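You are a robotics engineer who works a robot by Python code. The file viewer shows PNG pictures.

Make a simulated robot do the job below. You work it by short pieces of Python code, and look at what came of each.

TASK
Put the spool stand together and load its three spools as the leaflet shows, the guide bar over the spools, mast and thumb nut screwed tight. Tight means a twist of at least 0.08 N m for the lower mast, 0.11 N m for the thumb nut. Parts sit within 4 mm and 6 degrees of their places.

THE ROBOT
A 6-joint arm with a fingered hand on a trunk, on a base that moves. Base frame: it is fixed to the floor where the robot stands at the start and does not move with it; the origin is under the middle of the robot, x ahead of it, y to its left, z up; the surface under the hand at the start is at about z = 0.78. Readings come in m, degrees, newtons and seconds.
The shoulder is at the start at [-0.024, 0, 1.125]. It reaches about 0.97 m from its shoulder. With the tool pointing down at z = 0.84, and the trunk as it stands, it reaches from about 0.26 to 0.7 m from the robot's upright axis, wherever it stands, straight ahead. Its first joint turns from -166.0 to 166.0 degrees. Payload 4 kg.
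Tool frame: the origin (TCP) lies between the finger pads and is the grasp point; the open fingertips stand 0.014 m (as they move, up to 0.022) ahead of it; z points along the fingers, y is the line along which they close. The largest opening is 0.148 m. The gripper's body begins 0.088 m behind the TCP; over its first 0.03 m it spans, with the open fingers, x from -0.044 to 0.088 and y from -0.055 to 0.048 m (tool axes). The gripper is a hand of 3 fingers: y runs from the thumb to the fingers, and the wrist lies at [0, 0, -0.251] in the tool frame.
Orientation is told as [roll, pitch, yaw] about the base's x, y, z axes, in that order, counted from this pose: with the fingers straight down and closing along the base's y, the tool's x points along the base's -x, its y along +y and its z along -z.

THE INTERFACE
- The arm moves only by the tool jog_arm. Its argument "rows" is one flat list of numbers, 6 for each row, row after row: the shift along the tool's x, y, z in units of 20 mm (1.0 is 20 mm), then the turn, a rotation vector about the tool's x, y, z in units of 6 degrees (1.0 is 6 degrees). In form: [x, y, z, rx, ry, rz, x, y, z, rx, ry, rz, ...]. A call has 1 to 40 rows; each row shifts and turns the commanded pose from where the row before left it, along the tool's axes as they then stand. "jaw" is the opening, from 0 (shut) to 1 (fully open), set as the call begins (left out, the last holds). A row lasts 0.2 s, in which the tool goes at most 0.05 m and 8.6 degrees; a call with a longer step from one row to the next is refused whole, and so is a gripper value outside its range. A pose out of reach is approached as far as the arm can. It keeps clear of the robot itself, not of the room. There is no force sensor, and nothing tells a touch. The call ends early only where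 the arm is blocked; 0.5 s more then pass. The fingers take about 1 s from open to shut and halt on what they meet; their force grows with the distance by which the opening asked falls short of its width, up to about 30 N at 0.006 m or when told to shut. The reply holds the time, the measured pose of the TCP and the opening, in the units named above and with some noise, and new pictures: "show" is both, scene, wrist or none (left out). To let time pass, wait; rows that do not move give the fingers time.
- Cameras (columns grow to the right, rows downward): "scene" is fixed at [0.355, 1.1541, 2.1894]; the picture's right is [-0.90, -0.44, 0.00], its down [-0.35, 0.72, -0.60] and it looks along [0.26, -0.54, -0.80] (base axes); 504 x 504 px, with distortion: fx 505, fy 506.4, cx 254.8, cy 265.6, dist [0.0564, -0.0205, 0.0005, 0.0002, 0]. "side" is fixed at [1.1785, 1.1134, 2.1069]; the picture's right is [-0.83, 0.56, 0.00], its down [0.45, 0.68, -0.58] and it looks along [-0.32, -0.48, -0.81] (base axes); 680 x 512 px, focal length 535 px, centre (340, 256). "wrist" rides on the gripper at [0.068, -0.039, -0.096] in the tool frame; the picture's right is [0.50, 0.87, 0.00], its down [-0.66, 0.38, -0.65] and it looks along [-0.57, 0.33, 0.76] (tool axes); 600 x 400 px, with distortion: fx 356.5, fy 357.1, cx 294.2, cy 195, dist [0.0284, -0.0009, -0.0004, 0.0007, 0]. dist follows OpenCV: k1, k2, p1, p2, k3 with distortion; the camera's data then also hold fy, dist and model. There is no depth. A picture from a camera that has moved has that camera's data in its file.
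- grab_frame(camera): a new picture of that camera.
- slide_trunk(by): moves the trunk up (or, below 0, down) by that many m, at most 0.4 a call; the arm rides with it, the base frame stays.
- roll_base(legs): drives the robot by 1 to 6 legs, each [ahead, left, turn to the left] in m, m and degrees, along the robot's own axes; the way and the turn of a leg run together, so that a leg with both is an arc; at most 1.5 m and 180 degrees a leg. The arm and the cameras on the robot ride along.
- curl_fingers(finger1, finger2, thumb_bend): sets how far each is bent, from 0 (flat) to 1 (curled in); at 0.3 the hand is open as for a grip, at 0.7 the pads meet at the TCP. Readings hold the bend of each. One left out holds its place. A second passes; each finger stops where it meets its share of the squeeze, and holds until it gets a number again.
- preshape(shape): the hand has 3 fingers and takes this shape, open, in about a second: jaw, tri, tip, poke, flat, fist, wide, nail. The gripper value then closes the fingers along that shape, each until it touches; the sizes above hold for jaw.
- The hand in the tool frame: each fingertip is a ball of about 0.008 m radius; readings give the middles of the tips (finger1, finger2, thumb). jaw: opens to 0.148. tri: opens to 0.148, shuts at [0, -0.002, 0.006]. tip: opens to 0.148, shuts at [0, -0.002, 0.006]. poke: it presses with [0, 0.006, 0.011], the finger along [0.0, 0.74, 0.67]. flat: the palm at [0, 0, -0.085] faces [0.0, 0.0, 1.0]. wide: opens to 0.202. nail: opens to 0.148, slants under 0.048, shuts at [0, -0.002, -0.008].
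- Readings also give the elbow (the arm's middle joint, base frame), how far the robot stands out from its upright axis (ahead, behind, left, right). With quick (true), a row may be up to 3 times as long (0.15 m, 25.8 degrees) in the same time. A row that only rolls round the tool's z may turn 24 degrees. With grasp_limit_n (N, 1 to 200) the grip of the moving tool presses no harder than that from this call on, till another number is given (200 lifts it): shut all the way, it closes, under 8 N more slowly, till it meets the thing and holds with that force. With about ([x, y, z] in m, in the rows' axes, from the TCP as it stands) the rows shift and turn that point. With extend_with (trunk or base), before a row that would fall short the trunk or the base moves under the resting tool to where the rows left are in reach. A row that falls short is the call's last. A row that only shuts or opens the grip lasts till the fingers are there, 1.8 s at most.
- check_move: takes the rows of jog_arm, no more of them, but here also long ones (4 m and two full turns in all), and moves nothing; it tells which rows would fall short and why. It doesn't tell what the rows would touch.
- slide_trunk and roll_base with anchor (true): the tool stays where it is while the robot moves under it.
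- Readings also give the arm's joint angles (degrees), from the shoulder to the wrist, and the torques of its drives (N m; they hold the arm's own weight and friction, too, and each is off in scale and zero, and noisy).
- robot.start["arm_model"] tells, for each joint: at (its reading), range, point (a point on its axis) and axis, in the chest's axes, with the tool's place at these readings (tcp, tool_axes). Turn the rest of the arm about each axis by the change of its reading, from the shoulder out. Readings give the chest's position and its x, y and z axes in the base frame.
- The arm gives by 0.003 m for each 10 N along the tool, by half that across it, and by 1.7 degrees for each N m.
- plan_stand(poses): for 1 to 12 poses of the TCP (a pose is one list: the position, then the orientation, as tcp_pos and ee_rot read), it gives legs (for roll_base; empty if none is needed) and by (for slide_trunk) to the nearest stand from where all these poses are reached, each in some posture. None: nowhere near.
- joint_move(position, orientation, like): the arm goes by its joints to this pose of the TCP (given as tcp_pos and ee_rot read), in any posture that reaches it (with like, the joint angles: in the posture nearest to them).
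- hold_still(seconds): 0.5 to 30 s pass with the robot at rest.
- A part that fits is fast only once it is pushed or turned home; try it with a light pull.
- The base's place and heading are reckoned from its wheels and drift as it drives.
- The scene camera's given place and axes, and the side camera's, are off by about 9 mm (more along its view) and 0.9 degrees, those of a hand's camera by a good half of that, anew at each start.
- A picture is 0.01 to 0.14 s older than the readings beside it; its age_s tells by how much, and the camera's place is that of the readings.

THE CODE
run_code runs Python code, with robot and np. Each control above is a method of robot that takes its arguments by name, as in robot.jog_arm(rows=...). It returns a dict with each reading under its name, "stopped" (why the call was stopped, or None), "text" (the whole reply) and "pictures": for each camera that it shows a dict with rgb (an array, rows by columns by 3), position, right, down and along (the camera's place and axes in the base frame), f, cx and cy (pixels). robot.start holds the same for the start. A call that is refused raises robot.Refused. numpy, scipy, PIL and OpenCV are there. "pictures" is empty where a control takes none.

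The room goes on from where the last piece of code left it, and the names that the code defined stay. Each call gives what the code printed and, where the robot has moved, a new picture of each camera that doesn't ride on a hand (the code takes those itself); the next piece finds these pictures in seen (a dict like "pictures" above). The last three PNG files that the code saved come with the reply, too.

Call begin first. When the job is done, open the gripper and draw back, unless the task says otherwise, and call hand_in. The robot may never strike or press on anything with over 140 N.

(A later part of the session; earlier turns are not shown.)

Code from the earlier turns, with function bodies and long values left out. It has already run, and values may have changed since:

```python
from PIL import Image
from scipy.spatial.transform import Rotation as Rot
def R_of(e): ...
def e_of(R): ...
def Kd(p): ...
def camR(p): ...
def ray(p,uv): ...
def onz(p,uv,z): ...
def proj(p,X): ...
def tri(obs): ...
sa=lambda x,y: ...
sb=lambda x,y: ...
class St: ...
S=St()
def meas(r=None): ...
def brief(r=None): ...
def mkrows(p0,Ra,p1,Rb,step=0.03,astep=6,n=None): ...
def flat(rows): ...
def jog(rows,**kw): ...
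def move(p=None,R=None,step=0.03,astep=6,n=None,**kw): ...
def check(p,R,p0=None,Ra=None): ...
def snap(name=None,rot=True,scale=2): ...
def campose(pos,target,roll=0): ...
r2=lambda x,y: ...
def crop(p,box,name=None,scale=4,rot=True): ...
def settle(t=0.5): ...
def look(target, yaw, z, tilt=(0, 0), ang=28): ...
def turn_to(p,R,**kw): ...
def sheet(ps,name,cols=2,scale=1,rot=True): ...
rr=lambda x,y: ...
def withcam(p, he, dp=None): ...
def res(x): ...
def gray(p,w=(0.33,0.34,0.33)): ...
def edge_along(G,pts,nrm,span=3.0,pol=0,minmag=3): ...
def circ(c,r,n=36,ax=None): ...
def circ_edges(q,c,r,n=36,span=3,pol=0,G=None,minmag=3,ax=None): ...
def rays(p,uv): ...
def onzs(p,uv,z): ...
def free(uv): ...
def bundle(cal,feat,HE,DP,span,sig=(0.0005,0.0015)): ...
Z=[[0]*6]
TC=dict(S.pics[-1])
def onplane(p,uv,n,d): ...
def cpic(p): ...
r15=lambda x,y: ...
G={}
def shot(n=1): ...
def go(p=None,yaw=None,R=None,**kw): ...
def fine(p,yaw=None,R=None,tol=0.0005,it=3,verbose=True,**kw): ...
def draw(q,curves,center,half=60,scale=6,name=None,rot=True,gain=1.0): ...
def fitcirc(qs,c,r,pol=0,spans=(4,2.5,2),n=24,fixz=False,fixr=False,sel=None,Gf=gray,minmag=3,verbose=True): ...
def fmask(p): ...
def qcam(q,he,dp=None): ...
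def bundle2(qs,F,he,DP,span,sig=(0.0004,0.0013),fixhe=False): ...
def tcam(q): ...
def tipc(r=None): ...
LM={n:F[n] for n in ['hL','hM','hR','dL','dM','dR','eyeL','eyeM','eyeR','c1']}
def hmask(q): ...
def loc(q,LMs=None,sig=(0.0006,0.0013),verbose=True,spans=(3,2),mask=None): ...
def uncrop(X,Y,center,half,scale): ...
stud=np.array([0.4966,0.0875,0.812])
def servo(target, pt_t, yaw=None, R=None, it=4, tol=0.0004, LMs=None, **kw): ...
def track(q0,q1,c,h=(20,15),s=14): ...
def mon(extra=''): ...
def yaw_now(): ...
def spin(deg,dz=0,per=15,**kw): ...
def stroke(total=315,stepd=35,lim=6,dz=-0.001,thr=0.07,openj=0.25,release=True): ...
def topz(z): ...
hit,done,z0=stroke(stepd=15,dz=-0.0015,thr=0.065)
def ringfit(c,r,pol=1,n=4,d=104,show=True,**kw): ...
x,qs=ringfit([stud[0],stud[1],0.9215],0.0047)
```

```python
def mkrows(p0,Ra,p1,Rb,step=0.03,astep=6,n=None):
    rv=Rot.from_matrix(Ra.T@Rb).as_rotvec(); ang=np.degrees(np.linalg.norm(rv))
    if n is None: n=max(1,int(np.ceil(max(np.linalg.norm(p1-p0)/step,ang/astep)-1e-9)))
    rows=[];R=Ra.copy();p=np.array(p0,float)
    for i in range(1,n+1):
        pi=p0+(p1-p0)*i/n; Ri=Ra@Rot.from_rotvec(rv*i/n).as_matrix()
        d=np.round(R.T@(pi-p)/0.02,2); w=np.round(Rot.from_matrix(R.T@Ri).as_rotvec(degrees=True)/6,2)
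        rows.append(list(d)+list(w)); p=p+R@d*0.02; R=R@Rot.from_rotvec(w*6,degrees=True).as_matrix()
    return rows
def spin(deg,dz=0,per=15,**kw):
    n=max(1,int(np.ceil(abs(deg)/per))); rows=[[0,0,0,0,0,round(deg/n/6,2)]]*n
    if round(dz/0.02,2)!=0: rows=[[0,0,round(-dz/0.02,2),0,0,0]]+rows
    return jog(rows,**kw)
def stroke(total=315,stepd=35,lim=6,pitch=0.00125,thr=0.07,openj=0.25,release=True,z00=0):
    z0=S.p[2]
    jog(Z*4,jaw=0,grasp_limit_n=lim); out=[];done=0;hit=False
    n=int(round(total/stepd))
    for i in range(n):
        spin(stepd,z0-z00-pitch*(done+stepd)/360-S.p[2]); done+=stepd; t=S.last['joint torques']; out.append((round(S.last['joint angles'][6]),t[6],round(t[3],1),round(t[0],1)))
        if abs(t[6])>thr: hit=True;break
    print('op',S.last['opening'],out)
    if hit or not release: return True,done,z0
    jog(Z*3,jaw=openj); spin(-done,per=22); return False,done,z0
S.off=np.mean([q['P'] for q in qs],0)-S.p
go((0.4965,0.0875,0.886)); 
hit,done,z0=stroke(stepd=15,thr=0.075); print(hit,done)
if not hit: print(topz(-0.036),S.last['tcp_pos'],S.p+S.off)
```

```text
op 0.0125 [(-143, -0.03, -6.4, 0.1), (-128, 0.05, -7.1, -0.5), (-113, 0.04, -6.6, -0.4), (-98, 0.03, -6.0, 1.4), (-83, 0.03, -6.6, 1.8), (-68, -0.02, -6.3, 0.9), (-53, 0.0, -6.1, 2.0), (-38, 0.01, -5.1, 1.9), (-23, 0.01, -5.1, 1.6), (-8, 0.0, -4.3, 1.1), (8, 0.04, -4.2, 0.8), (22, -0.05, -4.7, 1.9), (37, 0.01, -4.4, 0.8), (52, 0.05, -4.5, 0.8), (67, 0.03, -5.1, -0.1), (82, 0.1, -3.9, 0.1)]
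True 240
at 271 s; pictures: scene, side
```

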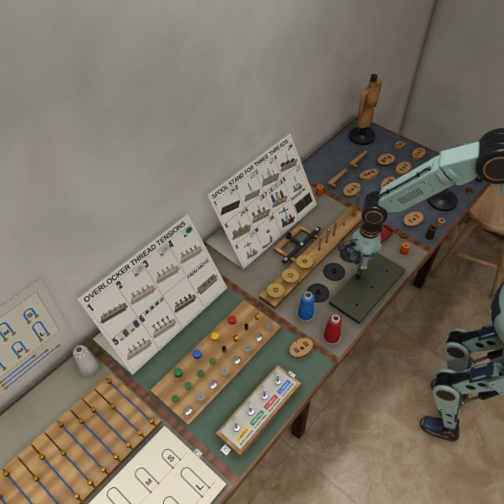

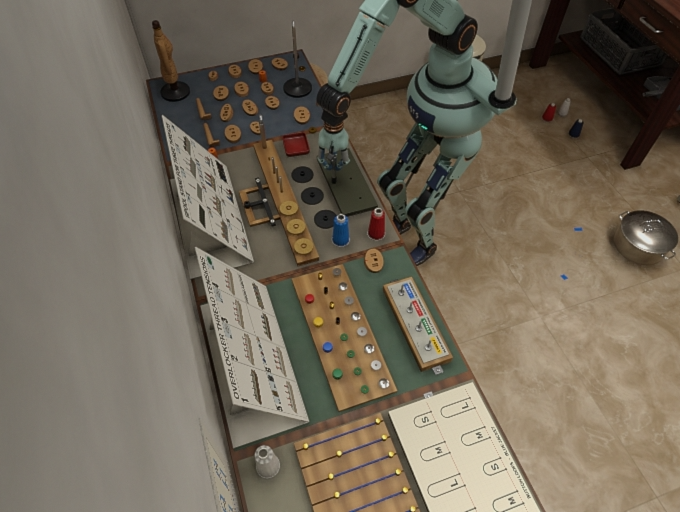

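```python
def tq(n=6):
    v=[]
    for i in range(n): settle(); v.append(S.last['joint torques'][6])
    return v
print(tq())
qb=loc(shot())
jog(Z*2,jaw=0,grasp_limit_n=12); print(tq(),S.last['opening'])
for i in range(8):
    v=tq(4); print(S.last['joint angles'][6],v,np.mean(v))
    if np.mean(v)>0.14: break
    spin(3)
qc=loc(shot()); sheet([qb,qc],'w.png')
```

```text
[0.07, 0.07, 0.07, 0.07, 0.07, 0.07]
  loc ['hM', 'dR', 'c1'] [ 0.09 -0.29 -0.27] [0.02 0.05 0.01] rms 0.43
[0.07, 0.08, 0.07, 0.09, 0.03, -0.01] 0.012
82.1 [-0.05, -0.02, -0.04, -0.06] -0.0425
85.3 [-0.03, -0.04, -0.05, -0.04] -0.04
88.0 [-0.05, -0.04, -0.05, -0.03] -0.0425
90.5 [0.04, 0.05, 0.04, 0.04] 0.0425
93.6 [0.07, 0.07, 0.08, 0.07] 0.07250000000000001
96.6 [0.08, 0.07, 0.07, 0.07] 0.07250000000000001
99.3 [0.06, 0.07, 0.07, 0.07] 0.0675
102.7 [0.08, 0.08, 0.08, 0.06] 0.075
  loc ['hL', 'hR', 'dR'] [ 0.87 -0.51 -0.81] [0.06 0.06 0.36] rms 0.47
at 299 s; pictures: scene, side, w.png
```

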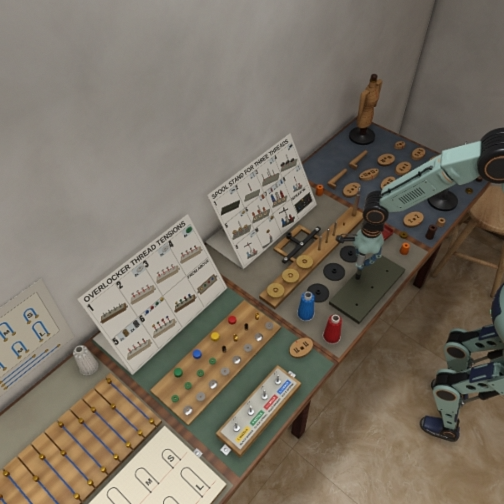

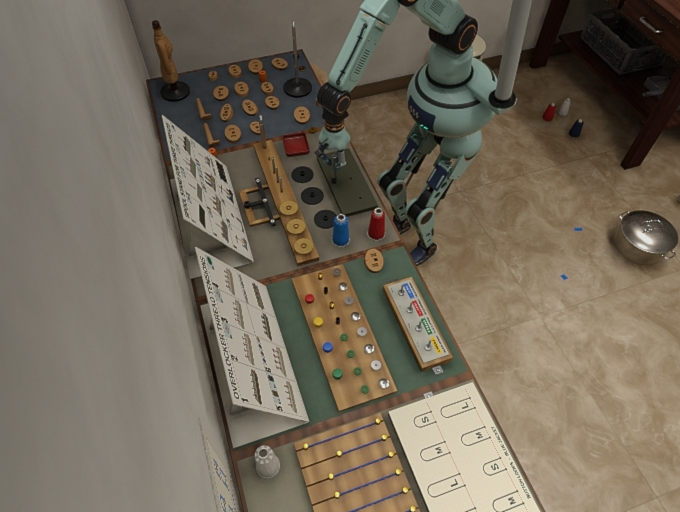

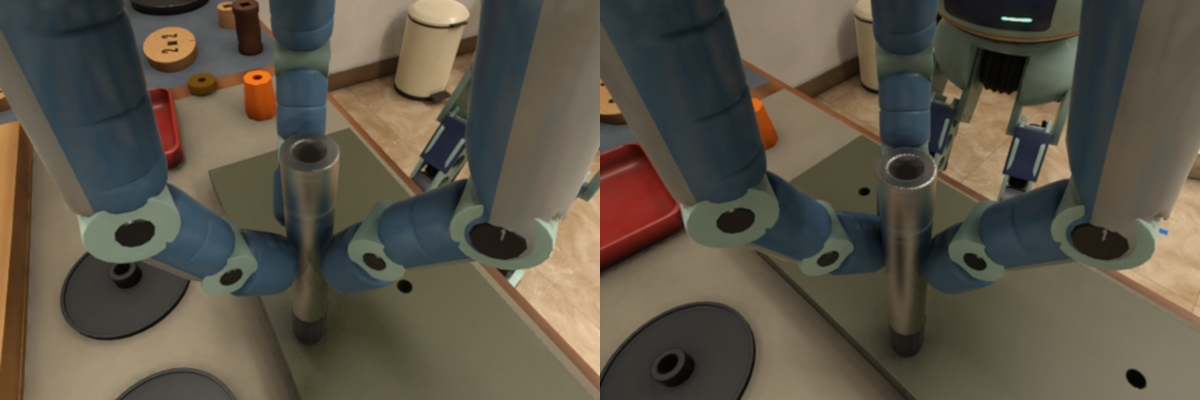

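```python
print(S.last['text']); print(S.p+S.off, qb['P'],qc['P'], e_of(S.R))
jog(Z*3,jaw=0.25); settle(); brief()
go((0.4965,0.0875,0.97),step=0.02); 
LMfix={n:LM[n] for n in LM if n[0]!='h'}
def platecheck(views,LMs):
    qs=[]
    for p,yaw in views:
        go(p,yaw,astep=8); settle(); qs.append(loc(shot(),LMs))
    out={}
    for n in('hL','hM','hR'):
        use=[q for q in qs if (lambda u:10<u[0]<590 and 10<u[1]<390 and not hmask(q)[int(u[1]),int(u[0])])(proj(q,LM[n][0])[0])]
        if use: x=fitcirc(use,LM[n][0],0.004,pol=1,fixz=True,verbose=False); print(n,len(use),((x[:3]-LM[n][0])*1000).round(2)); out[n]=x[:3]
    return out,qs
jog(Z,jaw=1)
o,qs=platecheck([((0.47,0.08,1.0),-110),((0.41,0.09,1.0),-45)],LMfix); sheet(qs,'w.png')
```

```text
t: 299.4
tcp_pos: [0.4917, 0.0849, 0.8874]
ee_rot: [0.0, -0.3, 175.4]
opening: 0.0127
shape: jaw
bend: [0.7, 0.7, 0.65]
fingertips: [[0.0054, 0.0093, 0.0051], [-0.0077, 0.005, 0.005], [-0.0004, -0.0153, 0.005]]
joint angles: [-9.4, 34.2, 0.0, 98.8, -1.9, 39.9, 105.4]
joint torques: [-1.99, -22.37, 0.28, -9.23, 0.69, -2.77, 0.13]
elbow: [0.2493, 0.0396, 1.3806]
joints allow a turn about the tool's z of: [60.0, -270.0]
trunk travel left (down, up): [-0.275, 0.042]
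robot x, y, heading: [-0.0004, 0.0007, -0.2]
stands out: [0.591, 0.279, 0.353, 0.26]
chest position: [-0.0542, -0.0006, 1.1291]
chest axes: [[0.9914, 0.0001, -0.1312], [0.0, 1.0, 0.0004], [0.1312, -0.0004, 0.9914]]
[0.4964 0.0874 0.8852] [0.498  0.0863 0.8855] [0.4927 0.0845 0.8864] [  0.   0. 175.]
t 301.4 p [0.4979, 0.0859, 0.8855] e [-0.3, -0.1, 175.4] op 0.0377 q [-9.5, 34.4, 0.0, 98.4, -1.7, 39.6, 105.5] stop None
  loc ['dM', 'dR', 'c1'] [ 0.22 -0.22 -0.06] [-0.   -0.01  0.02] rms 0.25
  loc ['dL', 'dM', 'dR'] [-0.11  0.17  0.08] [-0.01  0.06  0.1 ] rms 0.4
hL 1 [0.21 0.19 0.  ]
hM 1 [0.1  0.08 0.  ]
hR 2 [ 0.04 -0.04  0.  ]
at 310 s; pictures: scene, side, w.png
```

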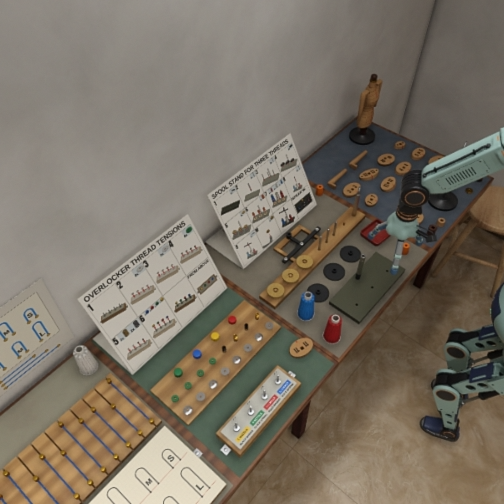

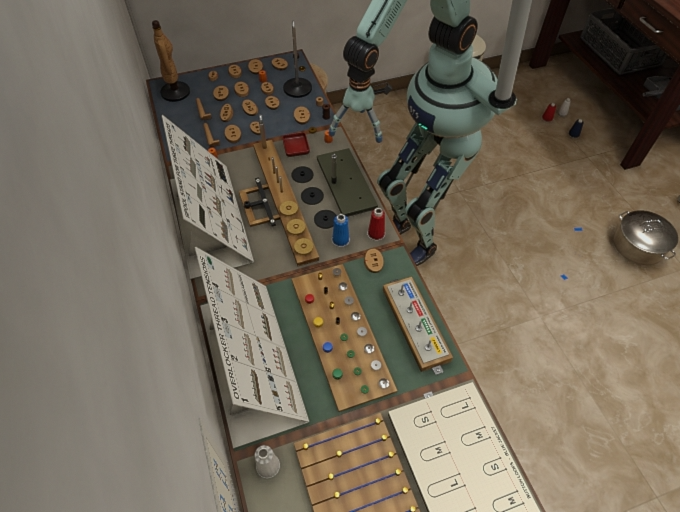

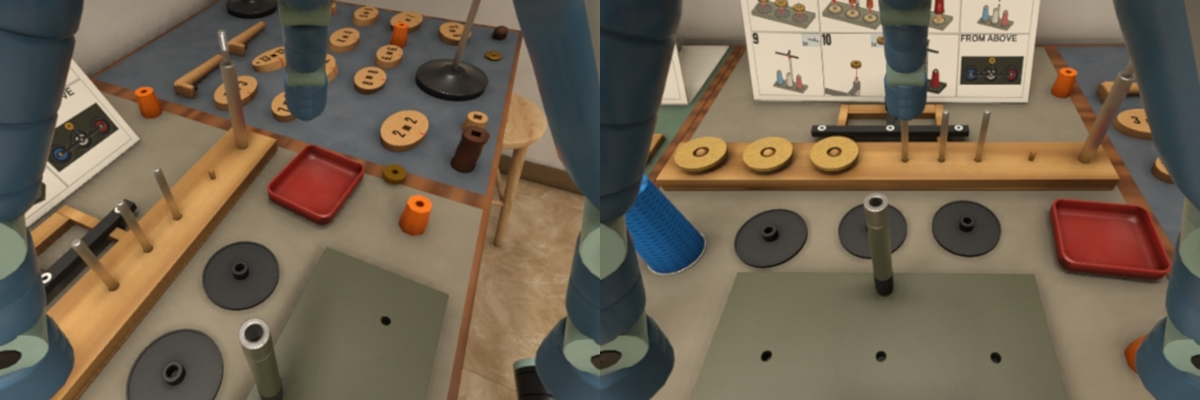

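```python
S.last=robot.preshape(shape='tri')
go((0.4965,0.0875,0.98),-20,jaw=0.27)
q=servo(np.array([0.4965,0.0875,0.875]),np.zeros(3),step=0.015); print(S.last['joint torques'])
jog(Z*5,jaw=0,grasp_limit_n=15); settle(1.5); print(S.last['joint torques'],S.last['fingertips'],S.last['opening'],S.last['tcp_pos'])
def tstep(d=3,n=2):
    spin(d); v=[]
    for i in range(n): settle(); v.append(S.last['joint torques'])
    v=np.mean(v,0); print(S.last['joint angles'][6],v.round(2),tipc()[:2],S.last['tcp_pos']); return v
for i in range(8):
    v=tstep()
    if v[6]>0.15: break
crop(shot(),(0,0,600,400),'w.png',1)
```

```text
loc ['hL', 'dL', 'dM', 'eyeM'] [ 0.34 -0.02 -0.43] [-0.12 -0.    0.01] rms 0.5
 err mm [-0.34 -1.37  1.15]
  loc ['hL', 'dL', 'dM', 'eyeM'] [ 0.1  -0.24 -0.11] [-0.09 -0.01 -0.  ] rms 0.49
 err mm [0.07 0.07 0.14]
[-0.09, -21.9, 0.32, -5.55, -0.01, 0.0, 0.01]
[-0.65, -22.84, 0.37, -6.26, 0.15, -0.23, -0.01] [[0.0132, 0.0073, 0.0053], [-0.0117, 0.0071, 0.0061], [0.0004, -0.013, 0.0061]] 0.0121 [0.4967, 0.0876, 0.8753]
-55.6 [ -0.12 -22.19   0.28  -5.64   0.06  -0.1    0.02] (array([0.0003, 0.    ]), 0.0048) [0.4961, 0.086, 0.8735]
-52.6 [ -1.59 -22.14   0.28  -5.94   0.5   -0.25   0.08] (array([ 0.0003, -0.0002]), 0.005) [0.4964, 0.0864, 0.8735]
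-50.2 [ -0.18 -22.12   0.24  -5.4    0.16  -0.02   0.09] (array([ 0.0008, -0.0005]), 0.0048) [0.4965, 0.0861, 0.8735]
-47.4 [  0.01 -22.06   0.3   -5.48   0.13   0.01   0.1 ] (array([ 0.0005, -0.0003]), 0.0049) [0.4965, 0.0861, 0.8735]
-44.0 [ -3.68 -23.56   0.28  -8.3    0.85  -1.89   0.03] (array([-0.0001,  0.0032]), 0.005) [0.4947, 0.0852, 0.8732]
-41.2 [ -6.78 -23.52   0.32  -9.34   1.8   -2.34  -0.01] (array([0.001 , 0.0039]), 0.0051) [0.4947, 0.0841, 0.8748]
-38.3 [ -7.06 -24.02   0.24  -9.96   1.88  -2.68   0.03] (array([0.0012, 0.0032]), 0.0044) [0.4947, 0.0842, 0.8748]
-35.1 [ -7.03 -23.87   0.34  -9.94   1.9   -2.68   0.04] (array([0.0012, 0.0032]), 0.0044) [0.4947, 0.0842, 0.8748]
at 332 s; pictures: scene, side, w.png
```

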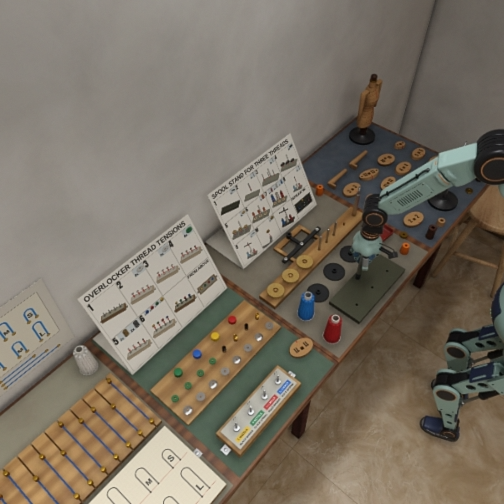

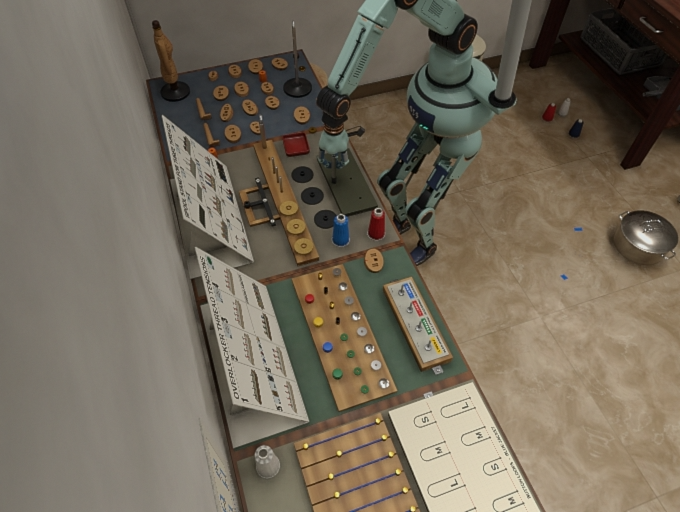

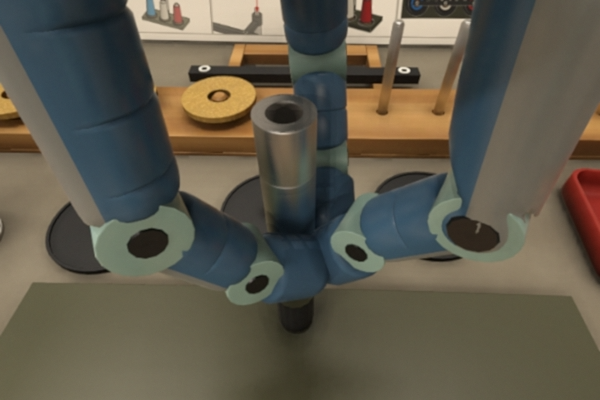

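```python
jog(Z*3,jaw=0.3); settle(); print(S.last['joint torques'])
go((0.4965,0.0875,0.97),step=0.02); jog(Z,jaw=1)
o,qs=platecheck([((0.41,0.09,1.0),-45),((0.47,0.10,1.0),-110),((0.45,0.03,1.0),20)],LMfix); sheet(qs,'w.png')
x=fitcirc(qs,np.array([0.4965,0.0875,0.9207]),0.0046,pol=1)
```

```text
[-0.03, -21.85, 0.31, -5.56, -0.01, 0.0, -0.01]
  loc ['dL', 'dM', 'dR'] [ 0.2  -0.89  0.79] [-0.02  0.   -0.01] rms 0.4
  loc ['dM', 'dR', 'eyeM', 'eyeR', 'c1'] [-0.14 -0.27  0.07] [-0.01  0.03  0.03] rms 0.36
  loc ['dL', 'dM', 'dR', 'eyeM'] [-0.51 -0.73  0.1 ] [-0.04  0.03  0.01] rms 0.33
hL 2 [ 0.15  0.13 -0.  ]
hM 2 [0.12 0.17 0.  ]
hR 2 [0.05 0.03 0.  ]
  circle [0.4967 0.0874 0.9209 0.0044] rms px 0.26 n 72
at 345 s; pictures: scene, side, w.png
```

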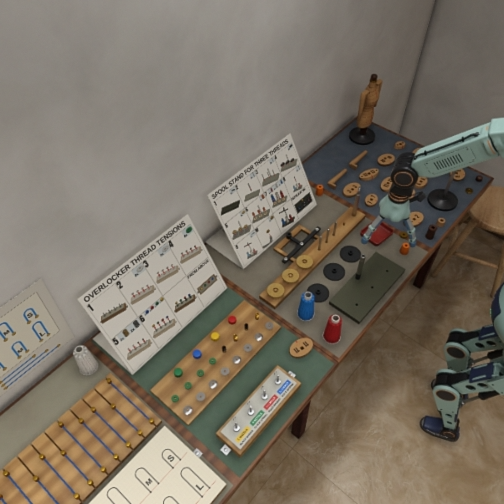

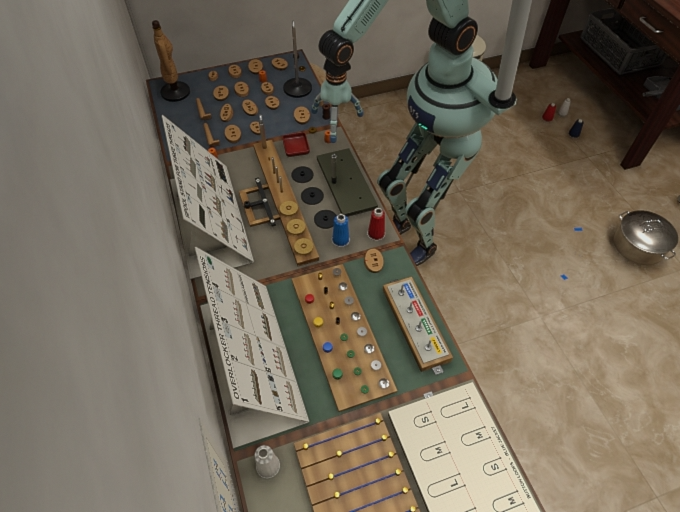

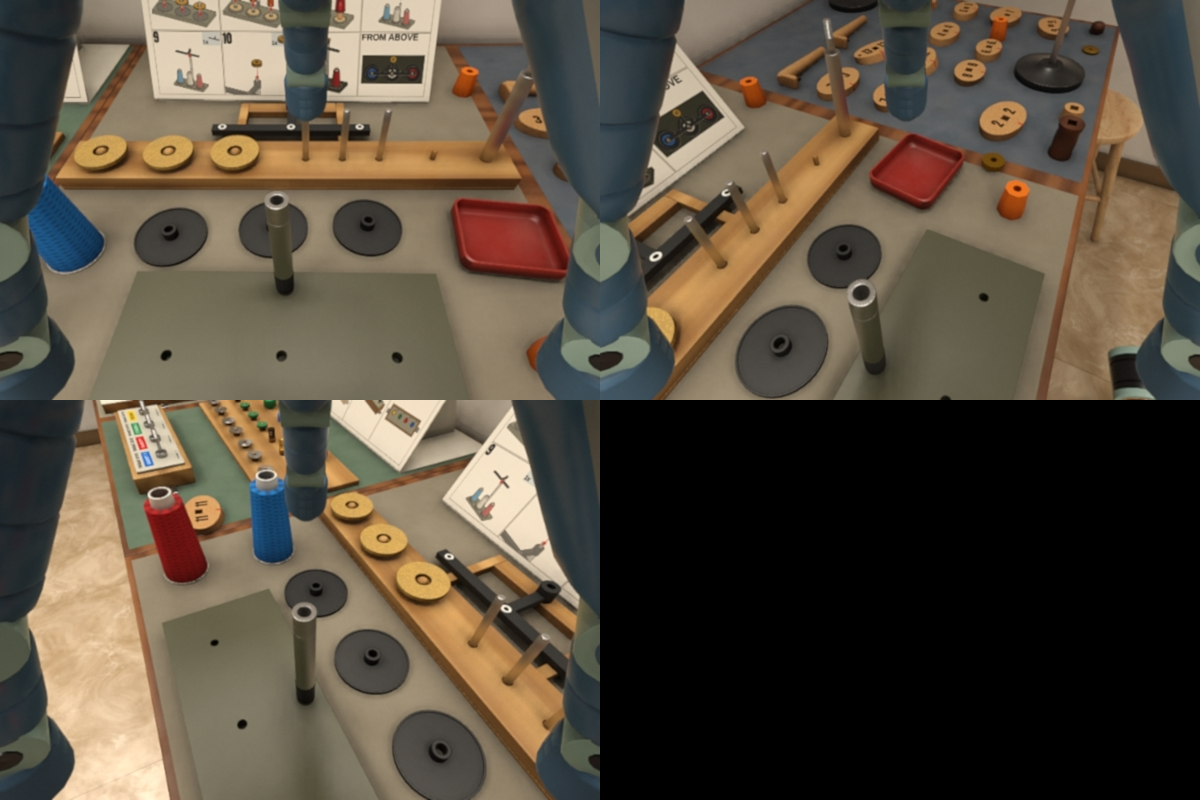

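```python
MT=np.array([0.4966,0.0875,0.9208])
go((MT[0],MT[1],0.99),-20,jaw=0.27)
q=servo(np.array([MT[0],MT[1],0.872]),np.zeros(3),step=0.015); t0=np.array(S.last['joint torques']); print(t0)
def side(): 
    t=np.array(S.last['joint torques'])-t0; return round(float(np.hypot(t[0]/0.52,t[5]/0.27)),1)
def tighten(lim,d=4,n=6,goal=0.14,openj=0.27,smax=7):
    jog(Z*2,jaw=0,grasp_limit_n=lim); print('grip',S.last['t'],S.last['joint torques'][6],side(),S.last['fingertips'],S.last['opening']); k=0
    for i in range(n):
        if side()>smax: break
        spin(d);k+=1; print(S.last['t'],S.last['joint angles'][6],S.last['joint torques'][6],side(),S.last['fingertips'])
        if S.last['joint torques'][6]>goal: break
    jog(Z*2,jaw=openj)
    if k: spin(-d*k)
tighten(25)
```

```text
loc ['hL', 'dL', 'dM', 'eyeM'] [ 0.   -0.37 -0.59] [-0.12  0.05 -0.03] rms 0.49
 err mm [ 1.28  0.02 -1.7 ]
  loc ['hL', 'dL', 'dM', 'eyeM'] [-0.84  0.79 -1.03] [-0.09  0.04  0.05] rms 0.47
 err mm [-0.27 -0.69 -0.06]
  loc ['hL', 'dL', 'dM', 'eyeM'] [-0.83  0.76 -1.04] [-0.1   0.04  0.05] rms 0.48
 err mm [-0.26 -0.67 -0.07]
  loc ['hL', 'dL', 'dM', 'eyeM'] [-0.45 -0.25 -0.05] [-0.1   0.02  0.01] rms 0.5
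 err mm [-0.83  0.54  0.69]
[  0.   -21.8    0.27  -5.5   -0.01  -0.01   0.01]
grip 354.6 0.02 1.6 [[0.0107, 0.0058, 0.0057], [-0.0129, 0.0069, 0.0046], [0.0005, -0.0115, 0.0049]] 0.0117
355.3 -54.5 -0.01 2.9 [[0.0116, 0.0053, 0.0058], [-0.0113, 0.0087, 0.0053], [0.0005, -0.0115, 0.0049]]
356.0 -50.2 0.08 5.1 [[0.011, 0.0038, 0.0049], [-0.0113, 0.0087, 0.0053], [0.0005, -0.0115, 0.0049]]
356.5 -46.8 0.07 3.2 [[0.0116, 0.0037, 0.0056], [-0.0097, 0.008, 0.0049], [0.0005, -0.0115, 0.0049]]
357.1 -42.6 0.16 3.3 [[0.0107, 0.0041, 0.0056], [-0.0097, 0.008, 0.0049], [0.0005, -0.0115, 0.0049]]
at 359 s; pictures: scene, side
```

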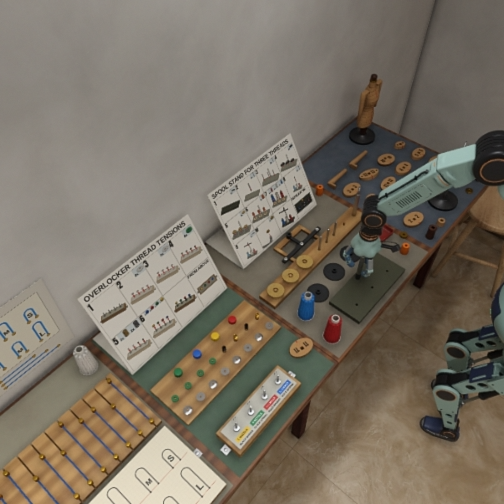

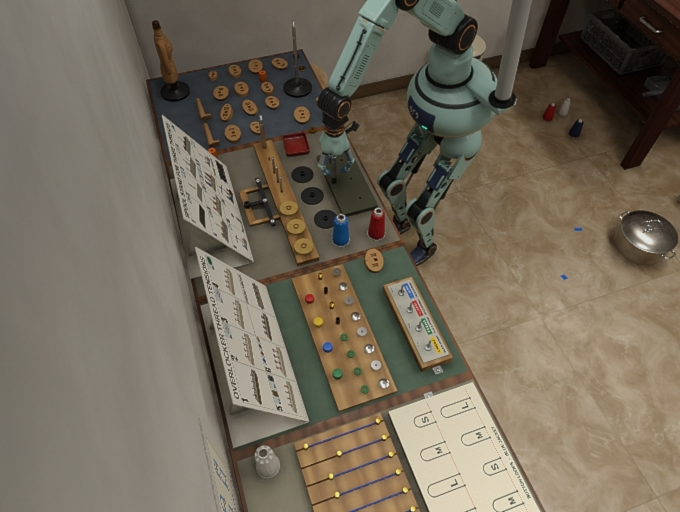

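```python
tighten(25,d=3,n=8,goal=0.145)
settle(); print(S.last['joint torques'])
```

```text
grip 361.3 0.0 0.2 [[0.01, 0.0062, 0.0055], [-0.0108, 0.0067, 0.0047], [0.0, -0.0144, 0.0045]] 0.0131
362.3 -55.5 -0.02 0.7 [[0.01, 0.0062, 0.0055], [-0.0116, 0.0088, 0.0059], [0.0, -0.0144, 0.0045]]
362.8 -52.6 0.08 0.7 [[0.0103, 0.0055, 0.005], [-0.0098, 0.0075, 0.0055], [0.0, -0.0144, 0.0045]]
363.3 -49.6 0.04 3.2 [[0.0113, 0.0047, 0.0053], [-0.0088, 0.0081, 0.0049], [0.0001, -0.013, 0.0049]]
363.9 -47.0 0.06 3.8 [[0.0113, 0.0047, 0.0053], [-0.0085, 0.0089, 0.0051], [0.0001, -0.013, 0.0049]]
364.7 -43.5 0.16 6.9 [[0.0113, 0.0047, 0.0053], [-0.009, 0.0078, 0.0055], [-0.0001, -0.0143, 0.0046]]
[-0.06, -22.25, 0.31, -5.41, -0.03, 0.0, 0.03]
at 368 s; pictures: scene, side
```

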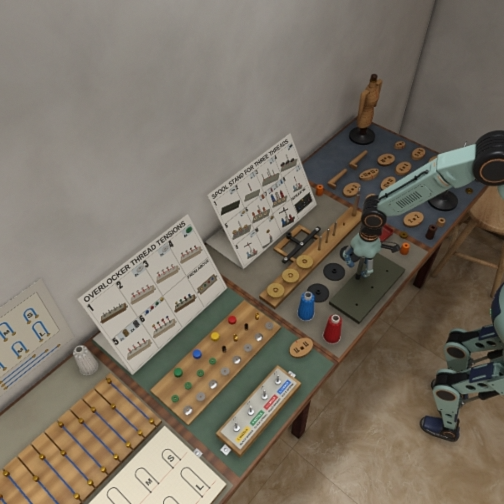

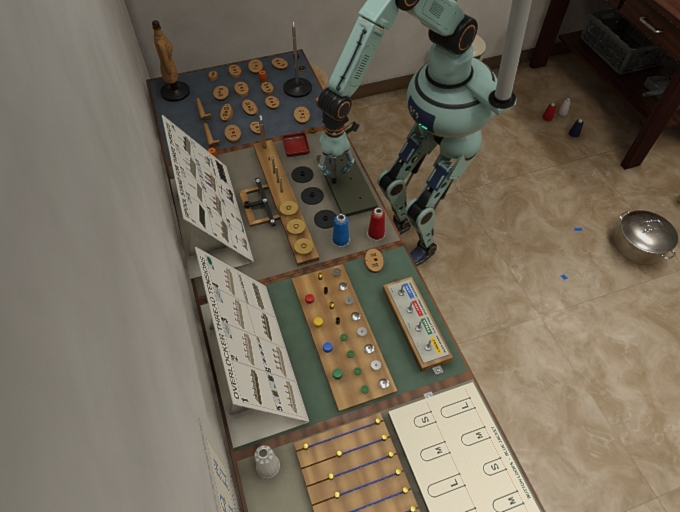

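```python
jog(Z*2,jaw=0,grasp_limit_n=28); settle(); print('grip',S.last['joint torques'][6],side(),S.last['fingertips'],S.last['opening']); k=0
for d in (9,3,3,3):
    spin(d); k+=d; v=[S.last['joint torques'][6]]; sd=[side()]
    for i in range(3):
        if side()>9: break
        settle(); v.append(S.last['joint torques'][6]); sd.append(side())
    print(k,v,sd,S.last['fingertips'])
    if side()>9 or np.mean(v)>0.135: break
jog(Z*2,jaw=0.27); settle(); print(S.last['joint torques'])
```

```text
grip -0.02 2.9 [[0.0095, 0.006, 0.0061], [-0.0106, 0.0069, 0.0054], [0.0003, -0.0134, 0.0066]] 0.0108
9 [0.01, 0.04, 0.06, 0.09] [2.5, 2.6, 2.4, 2.2] [[0.0093, 0.0041, 0.0052], [-0.01, 0.008, 0.0053], [0.0004, -0.0136, 0.0065]]
12 [0.13, 0.14, 0.14, 0.15] [0.8, 0.7, 0.8, 0.7] [[0.0103, 0.0053, 0.005], [-0.0098, 0.0071, 0.0053], [0.0004, -0.0136, 0.0065]]
[0.12, -22.19, 0.34, -5.49, -0.02, 0.01, 0.0]
at 377 s; pictures: scene, side
```

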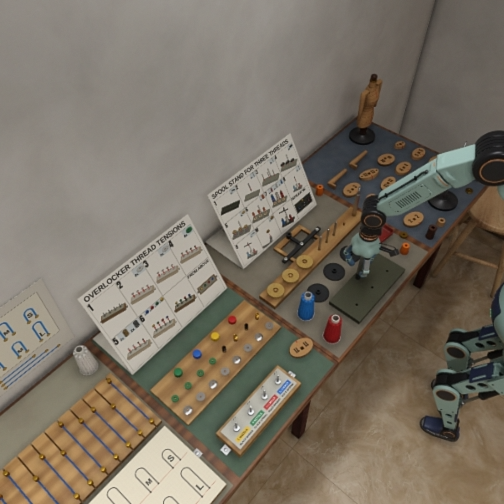

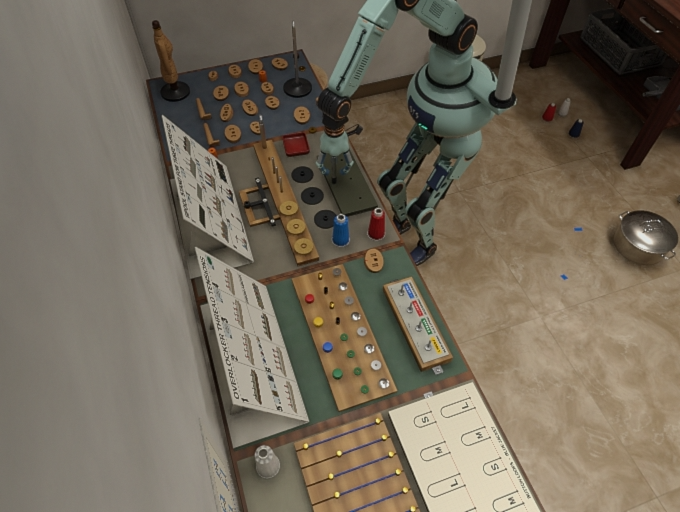

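```python
def handpts(op):
    rt=op/2+0.008
    kr=np.interp(rt,[0.0107,0.026,0.082],[0.042,0.052,0.078]);kz=np.interp(rt,[0.0107,0.026,0.082],[-0.043,-0.046,-0.053])
    jr=np.interp(rt,[0.0107,0.026,0.082],[0.0265,0.039,0.078]);jz=np.interp(rt,[0.0107,0.026,0.082],[-0.015,-0.016,-0.021])
    P=[]
    for a in(30,150,270):
        u=np.array([np.cos(np.radians(a)),np.sin(np.radians(a)),0])
        ch=[(0.035,-0.10,0.013),(kr,kz,0.013),(jr,jz,0.011),(rt,0.005,0.009)]
        for A,B in zip(ch,ch[1:]):
            for t in np.linspace(0,1,8):
                r,z,w=np.array(A)*(1-t)+np.array(B)*t; P.append(np.r_[u*r+[0,0,z],w])
    for x in np.linspace(-0.034,0.078,8):
        for y in np.linspace(-0.045,0.038,6):
            if x>0.04 and y>0.0: continue
            P.append([x,y,-0.096,0.011])
    for z in(-0.12,-0.15,-0.2,-0.25): P.append([0,0,z-0.02,0.05]); 
    P.append([0.072,-0.042,-0.115,0.028])
    return np.array(P)
OB={'mast':(MT[:2],0.008,0.008,0.8,0.921),'mA':(G['mA_top'][:2],0.008,0.008,0.8,0.942),'pL':(G['pL_top'][:2],.004,.004,.8,.87),'pM':(G['pM_top'][:2],.004,.004,.8,.87),'pR':(G['pR_top'][:2],.004,.004,.8,.87),
'red':(G['red'][:2],0.031,0.018,0.78,0.886),'blue':(G['blue'][:2],0.031,0.018,0.78,0.886),'c1':(G['c1'][:2],.017,.013,.78,.817),'c2':(G['c2'][:2],.017,.013,.78,.817)}
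def clear(p,R,op,skip=(),verbose=True,ob=None):
    R=R_of((0,0,R)) if np.ndim(R)==0 else R
    H=handpts(op);W=np.array(p)+H[:,:3]@R.T;out={}
    for n,(c,r0,r1,z0,z1) in (ob or OB).items():
        if n in skip: continue
        dr=np.linalg.norm(W[:,:2]-c,axis=1)-np.interp(W[:,2],[z0,z1],[r0,r1]);dz=np.maximum(W[:,2]-z1,z0-W[:,2])
        d=np.where((dr>0)&(dz>0),np.hypot(dr,dz),np.maximum(dr,dz))-H[:,3]; 
        if d.min()<0.04: out[n]=round(float(d.min())*1000)
    if verbose: print('  clear mm',out)
    return out
for y in(-45,-75,-105): clear(np.r_[G['pL_top'][:2],0.857],y,0.025,['pL']); clear(np.r_[LM['hM'][0][:2],0.855],y,0.025)
go((MT[0],MT[1],0.98),step=0.02); S.last=robot.preshape(shape='tri')
pin=G['pL_top'].copy()
go((pin[0],pin[1],0.98),-75,jaw=0.17); 
q=servo(np.r_[pin[:2],0.895],np.zeros(3),it=2); brief()
draw(q,[circ(pin,0.0035),circ(np.r_[pin[:2],0.801],0.004)],(294,85),(60,70),7,'w.png')
```

```text
clear mm {'pM': 8}
  clear mm {'mast': -10}
  clear mm {'pM': 25}
  clear mm {'mast': 9}
  clear mm {'pM': 8}
  clear mm {'mast': 22}
  loc ['eyeL', 'eyeR'] [ 0.11 -0.09 -0.68] [-0.01  0.    0.03] rms 0.27
 err mm [1.32 2.74 1.89]
  loc ['eyeL', 'eyeR'] [-0.24 -0.17 -0.18] [-0.01  0.    0.01] rms 0.28
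 err mm [-0.16  0.42 -0.71]
t 384.9 p [0.6616, 0.0265, 0.8946] e [-0.1, -0.2, -74.8] op 0.0246 q [-2.3, 57.2, 0.0, 49.0, -0.5, 66.2, -12.7] stop None
at 385 s; pictures: scene, side, w.png
```

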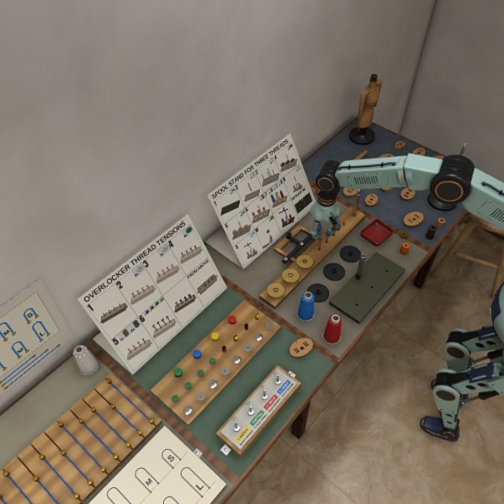

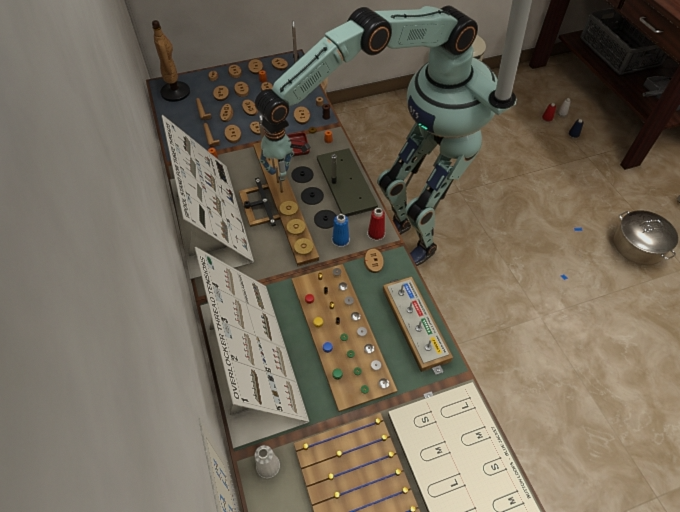

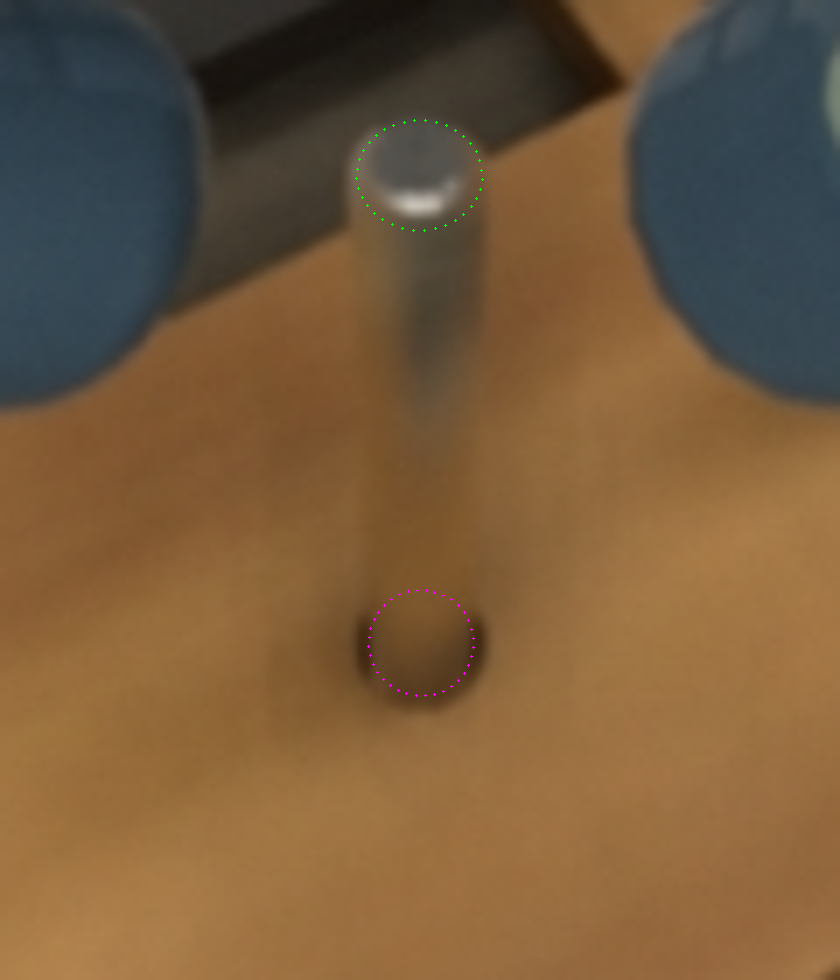

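```python
clear(np.r_[pin[:2],0.85],-75,0.025,['pL'])
a=servo(np.r_[pin[:2],0.850],np.zeros(3),it=2,step=0.012)
jog(Z*5,jaw=0,grasp_limit_n=6); settle(); b=loc(shot()); print(S.last['opening'],S.last['fingertips'],S.last['joint torques'])
move(S.p+[0,0,0.01],step=0.003); print(S.last['joint torques']); move(S.p+[0,0,0.03],step=0.005); settle(); c=loc(shot()); brief()
ptop_t=b['R'].T@(pin-b['P']);print(ptop_t)
sheet([draw(tcam(q),[circ(ptop_t,0.004),circ(ptop_t+[0,0,0.085],0.004)],(294,130),(70,130),3) for q in (a,b,c)],'w.png',cols=3)
```

```text
clear mm {'pM': 25}
  loc ['eyeM', 'eyeR'] [ 0.15 -0.38  0.08] [ 0.01 -0.01 -0.01] rms 0.21
 err mm [-0.77 -0.57 -1.28]
  loc ['eyeM', 'eyeR'] [ 0.55  0.02 -0.01] [ 0.01 -0.01  0.  ] rms 0.21
 err mm [ 0.01 -0.15 -0.12]
  loc ['eyeR'] [0.44 0.25 0.1 ] [ 0.   -0.01  0.01] rms 0.12
0.0043 [[0.0082, 0.005, 0.006], [-0.0078, 0.0049, 0.0057], [-0.0005, -0.01, 0.0063]] [0.21, -28.49, 0.24, -7.19, 0.01, -0.01, -0.01]
[0.04, -27.99, 0.33, -7.41, 0.0, 0.03, 0.01]
  loc ['eyeL'] [-0.43 -0.97 -0.13] [-0.01  0.01 -0.  ] rms 0.2
t 392.9 p [0.6626, 0.0273, 0.8909] e [-0.1, -0.2, -74.8] op 0.0035 q [-2.3, 57.8, 0.0, 48.8, -0.5, 65.9, -12.7] stop None
[-0.0001  0.     -0.0196]
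at 393 s; pictures: scene, side, w.png
```

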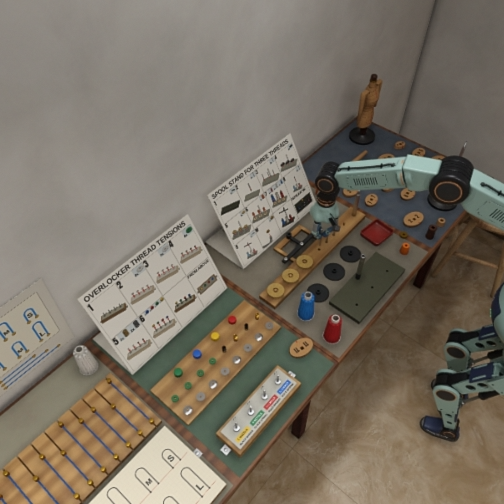

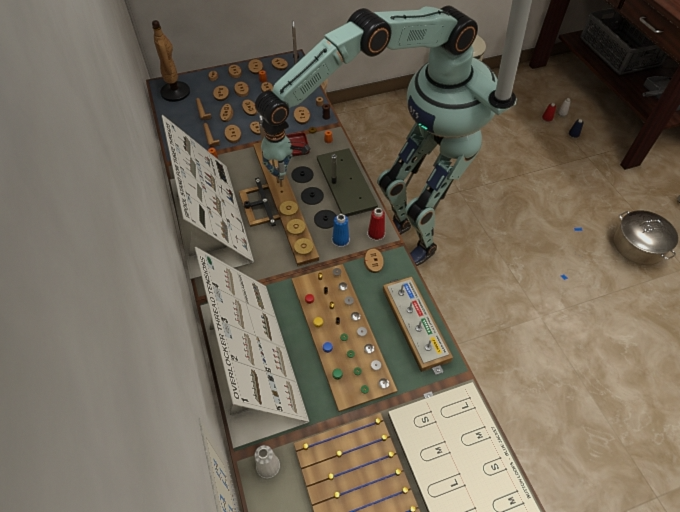

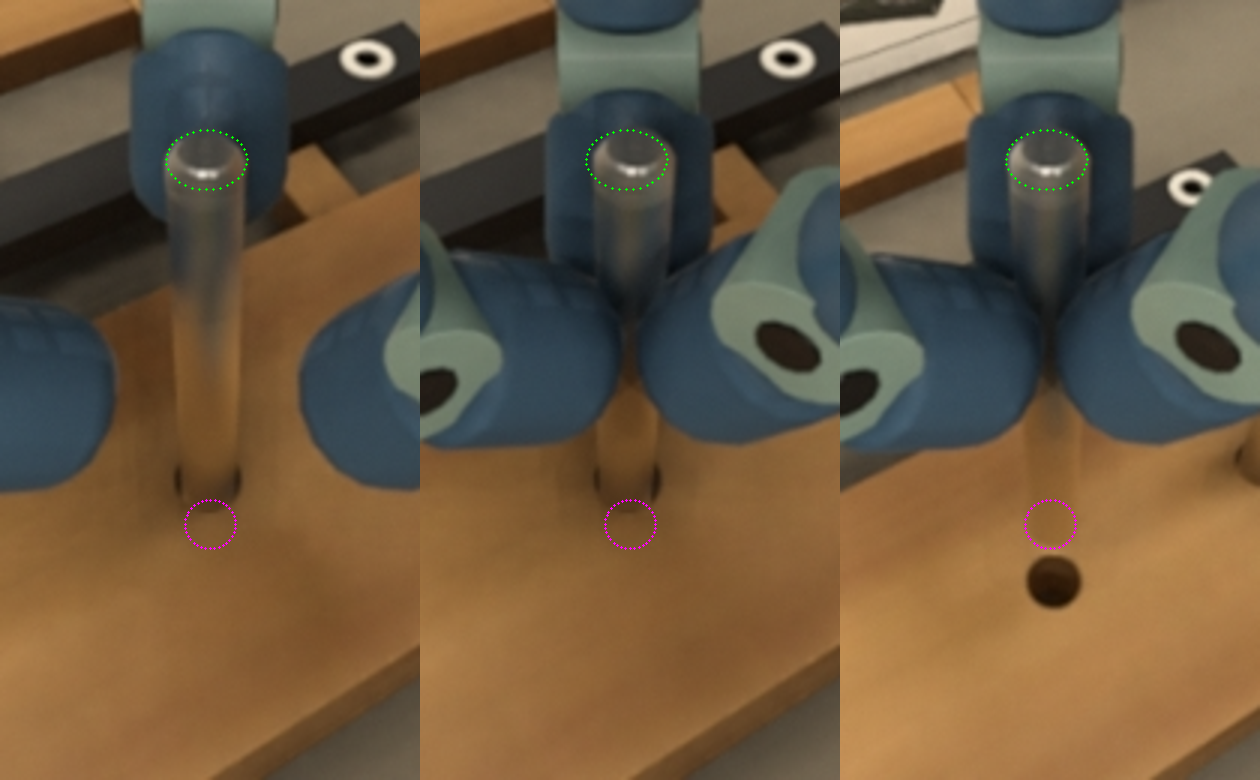

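```python
del OB['pL']
hL,hM,hR=[LM[n][0].copy() for n in('hL','hM','hR')]
go((pin[0],pin[1],0.96)); go((0.56,0.19,0.96)); go((hL[0],hL[1],0.96))
q=servo(np.r_[hL[:2],0.895],np.zeros(3),it=2,step=0.02); q=loc(shot(6))
def enh(I,lo=1,hi=99.5):
    a=np.array(I).astype(float); l,h=np.percentile(a,lo),np.percentile(a,hi); return Image.fromarray(np.clip((a-l)/(h-l)*255,0,255).astype(np.uint8))
A=draw(tcam(q),[],(294,90),(35,50),10); B=draw(tcam(q),[circ([0,0,z],0.004) for z in(0.055,0.065)],(294,90),(35,50),10)
sheet([enh(A),B],'w.png'); crop(q,(0,0,600,400),'w2.png',1)
```

```text
loc ['hL', 'hM', 'dM', 'dR', 'eyeL', 'eyeM'] [-0.15 -0.78 -0.58] [ 0.    0.01 -0.01] rms 0.41
 err mm [-0.66  0.29  0.2 ]
  loc ['hL', 'hM', 'dM', 'dR', 'eyeL', 'eyeM'] [-0.24  0.2  -0.07] [ 0.   -0.03  0.03] rms 0.42
 err mm [-0.4  -0.28 -0.69]
  loc ['hL', 'hM', 'dM', 'dR', 'eyeL', 'eyeM'] [-0.24  0.2  -0.07] [ 0.   -0.03  0.03] rms 0.41
at 400 s; pictures: scene, side, w.png, w2.png
```

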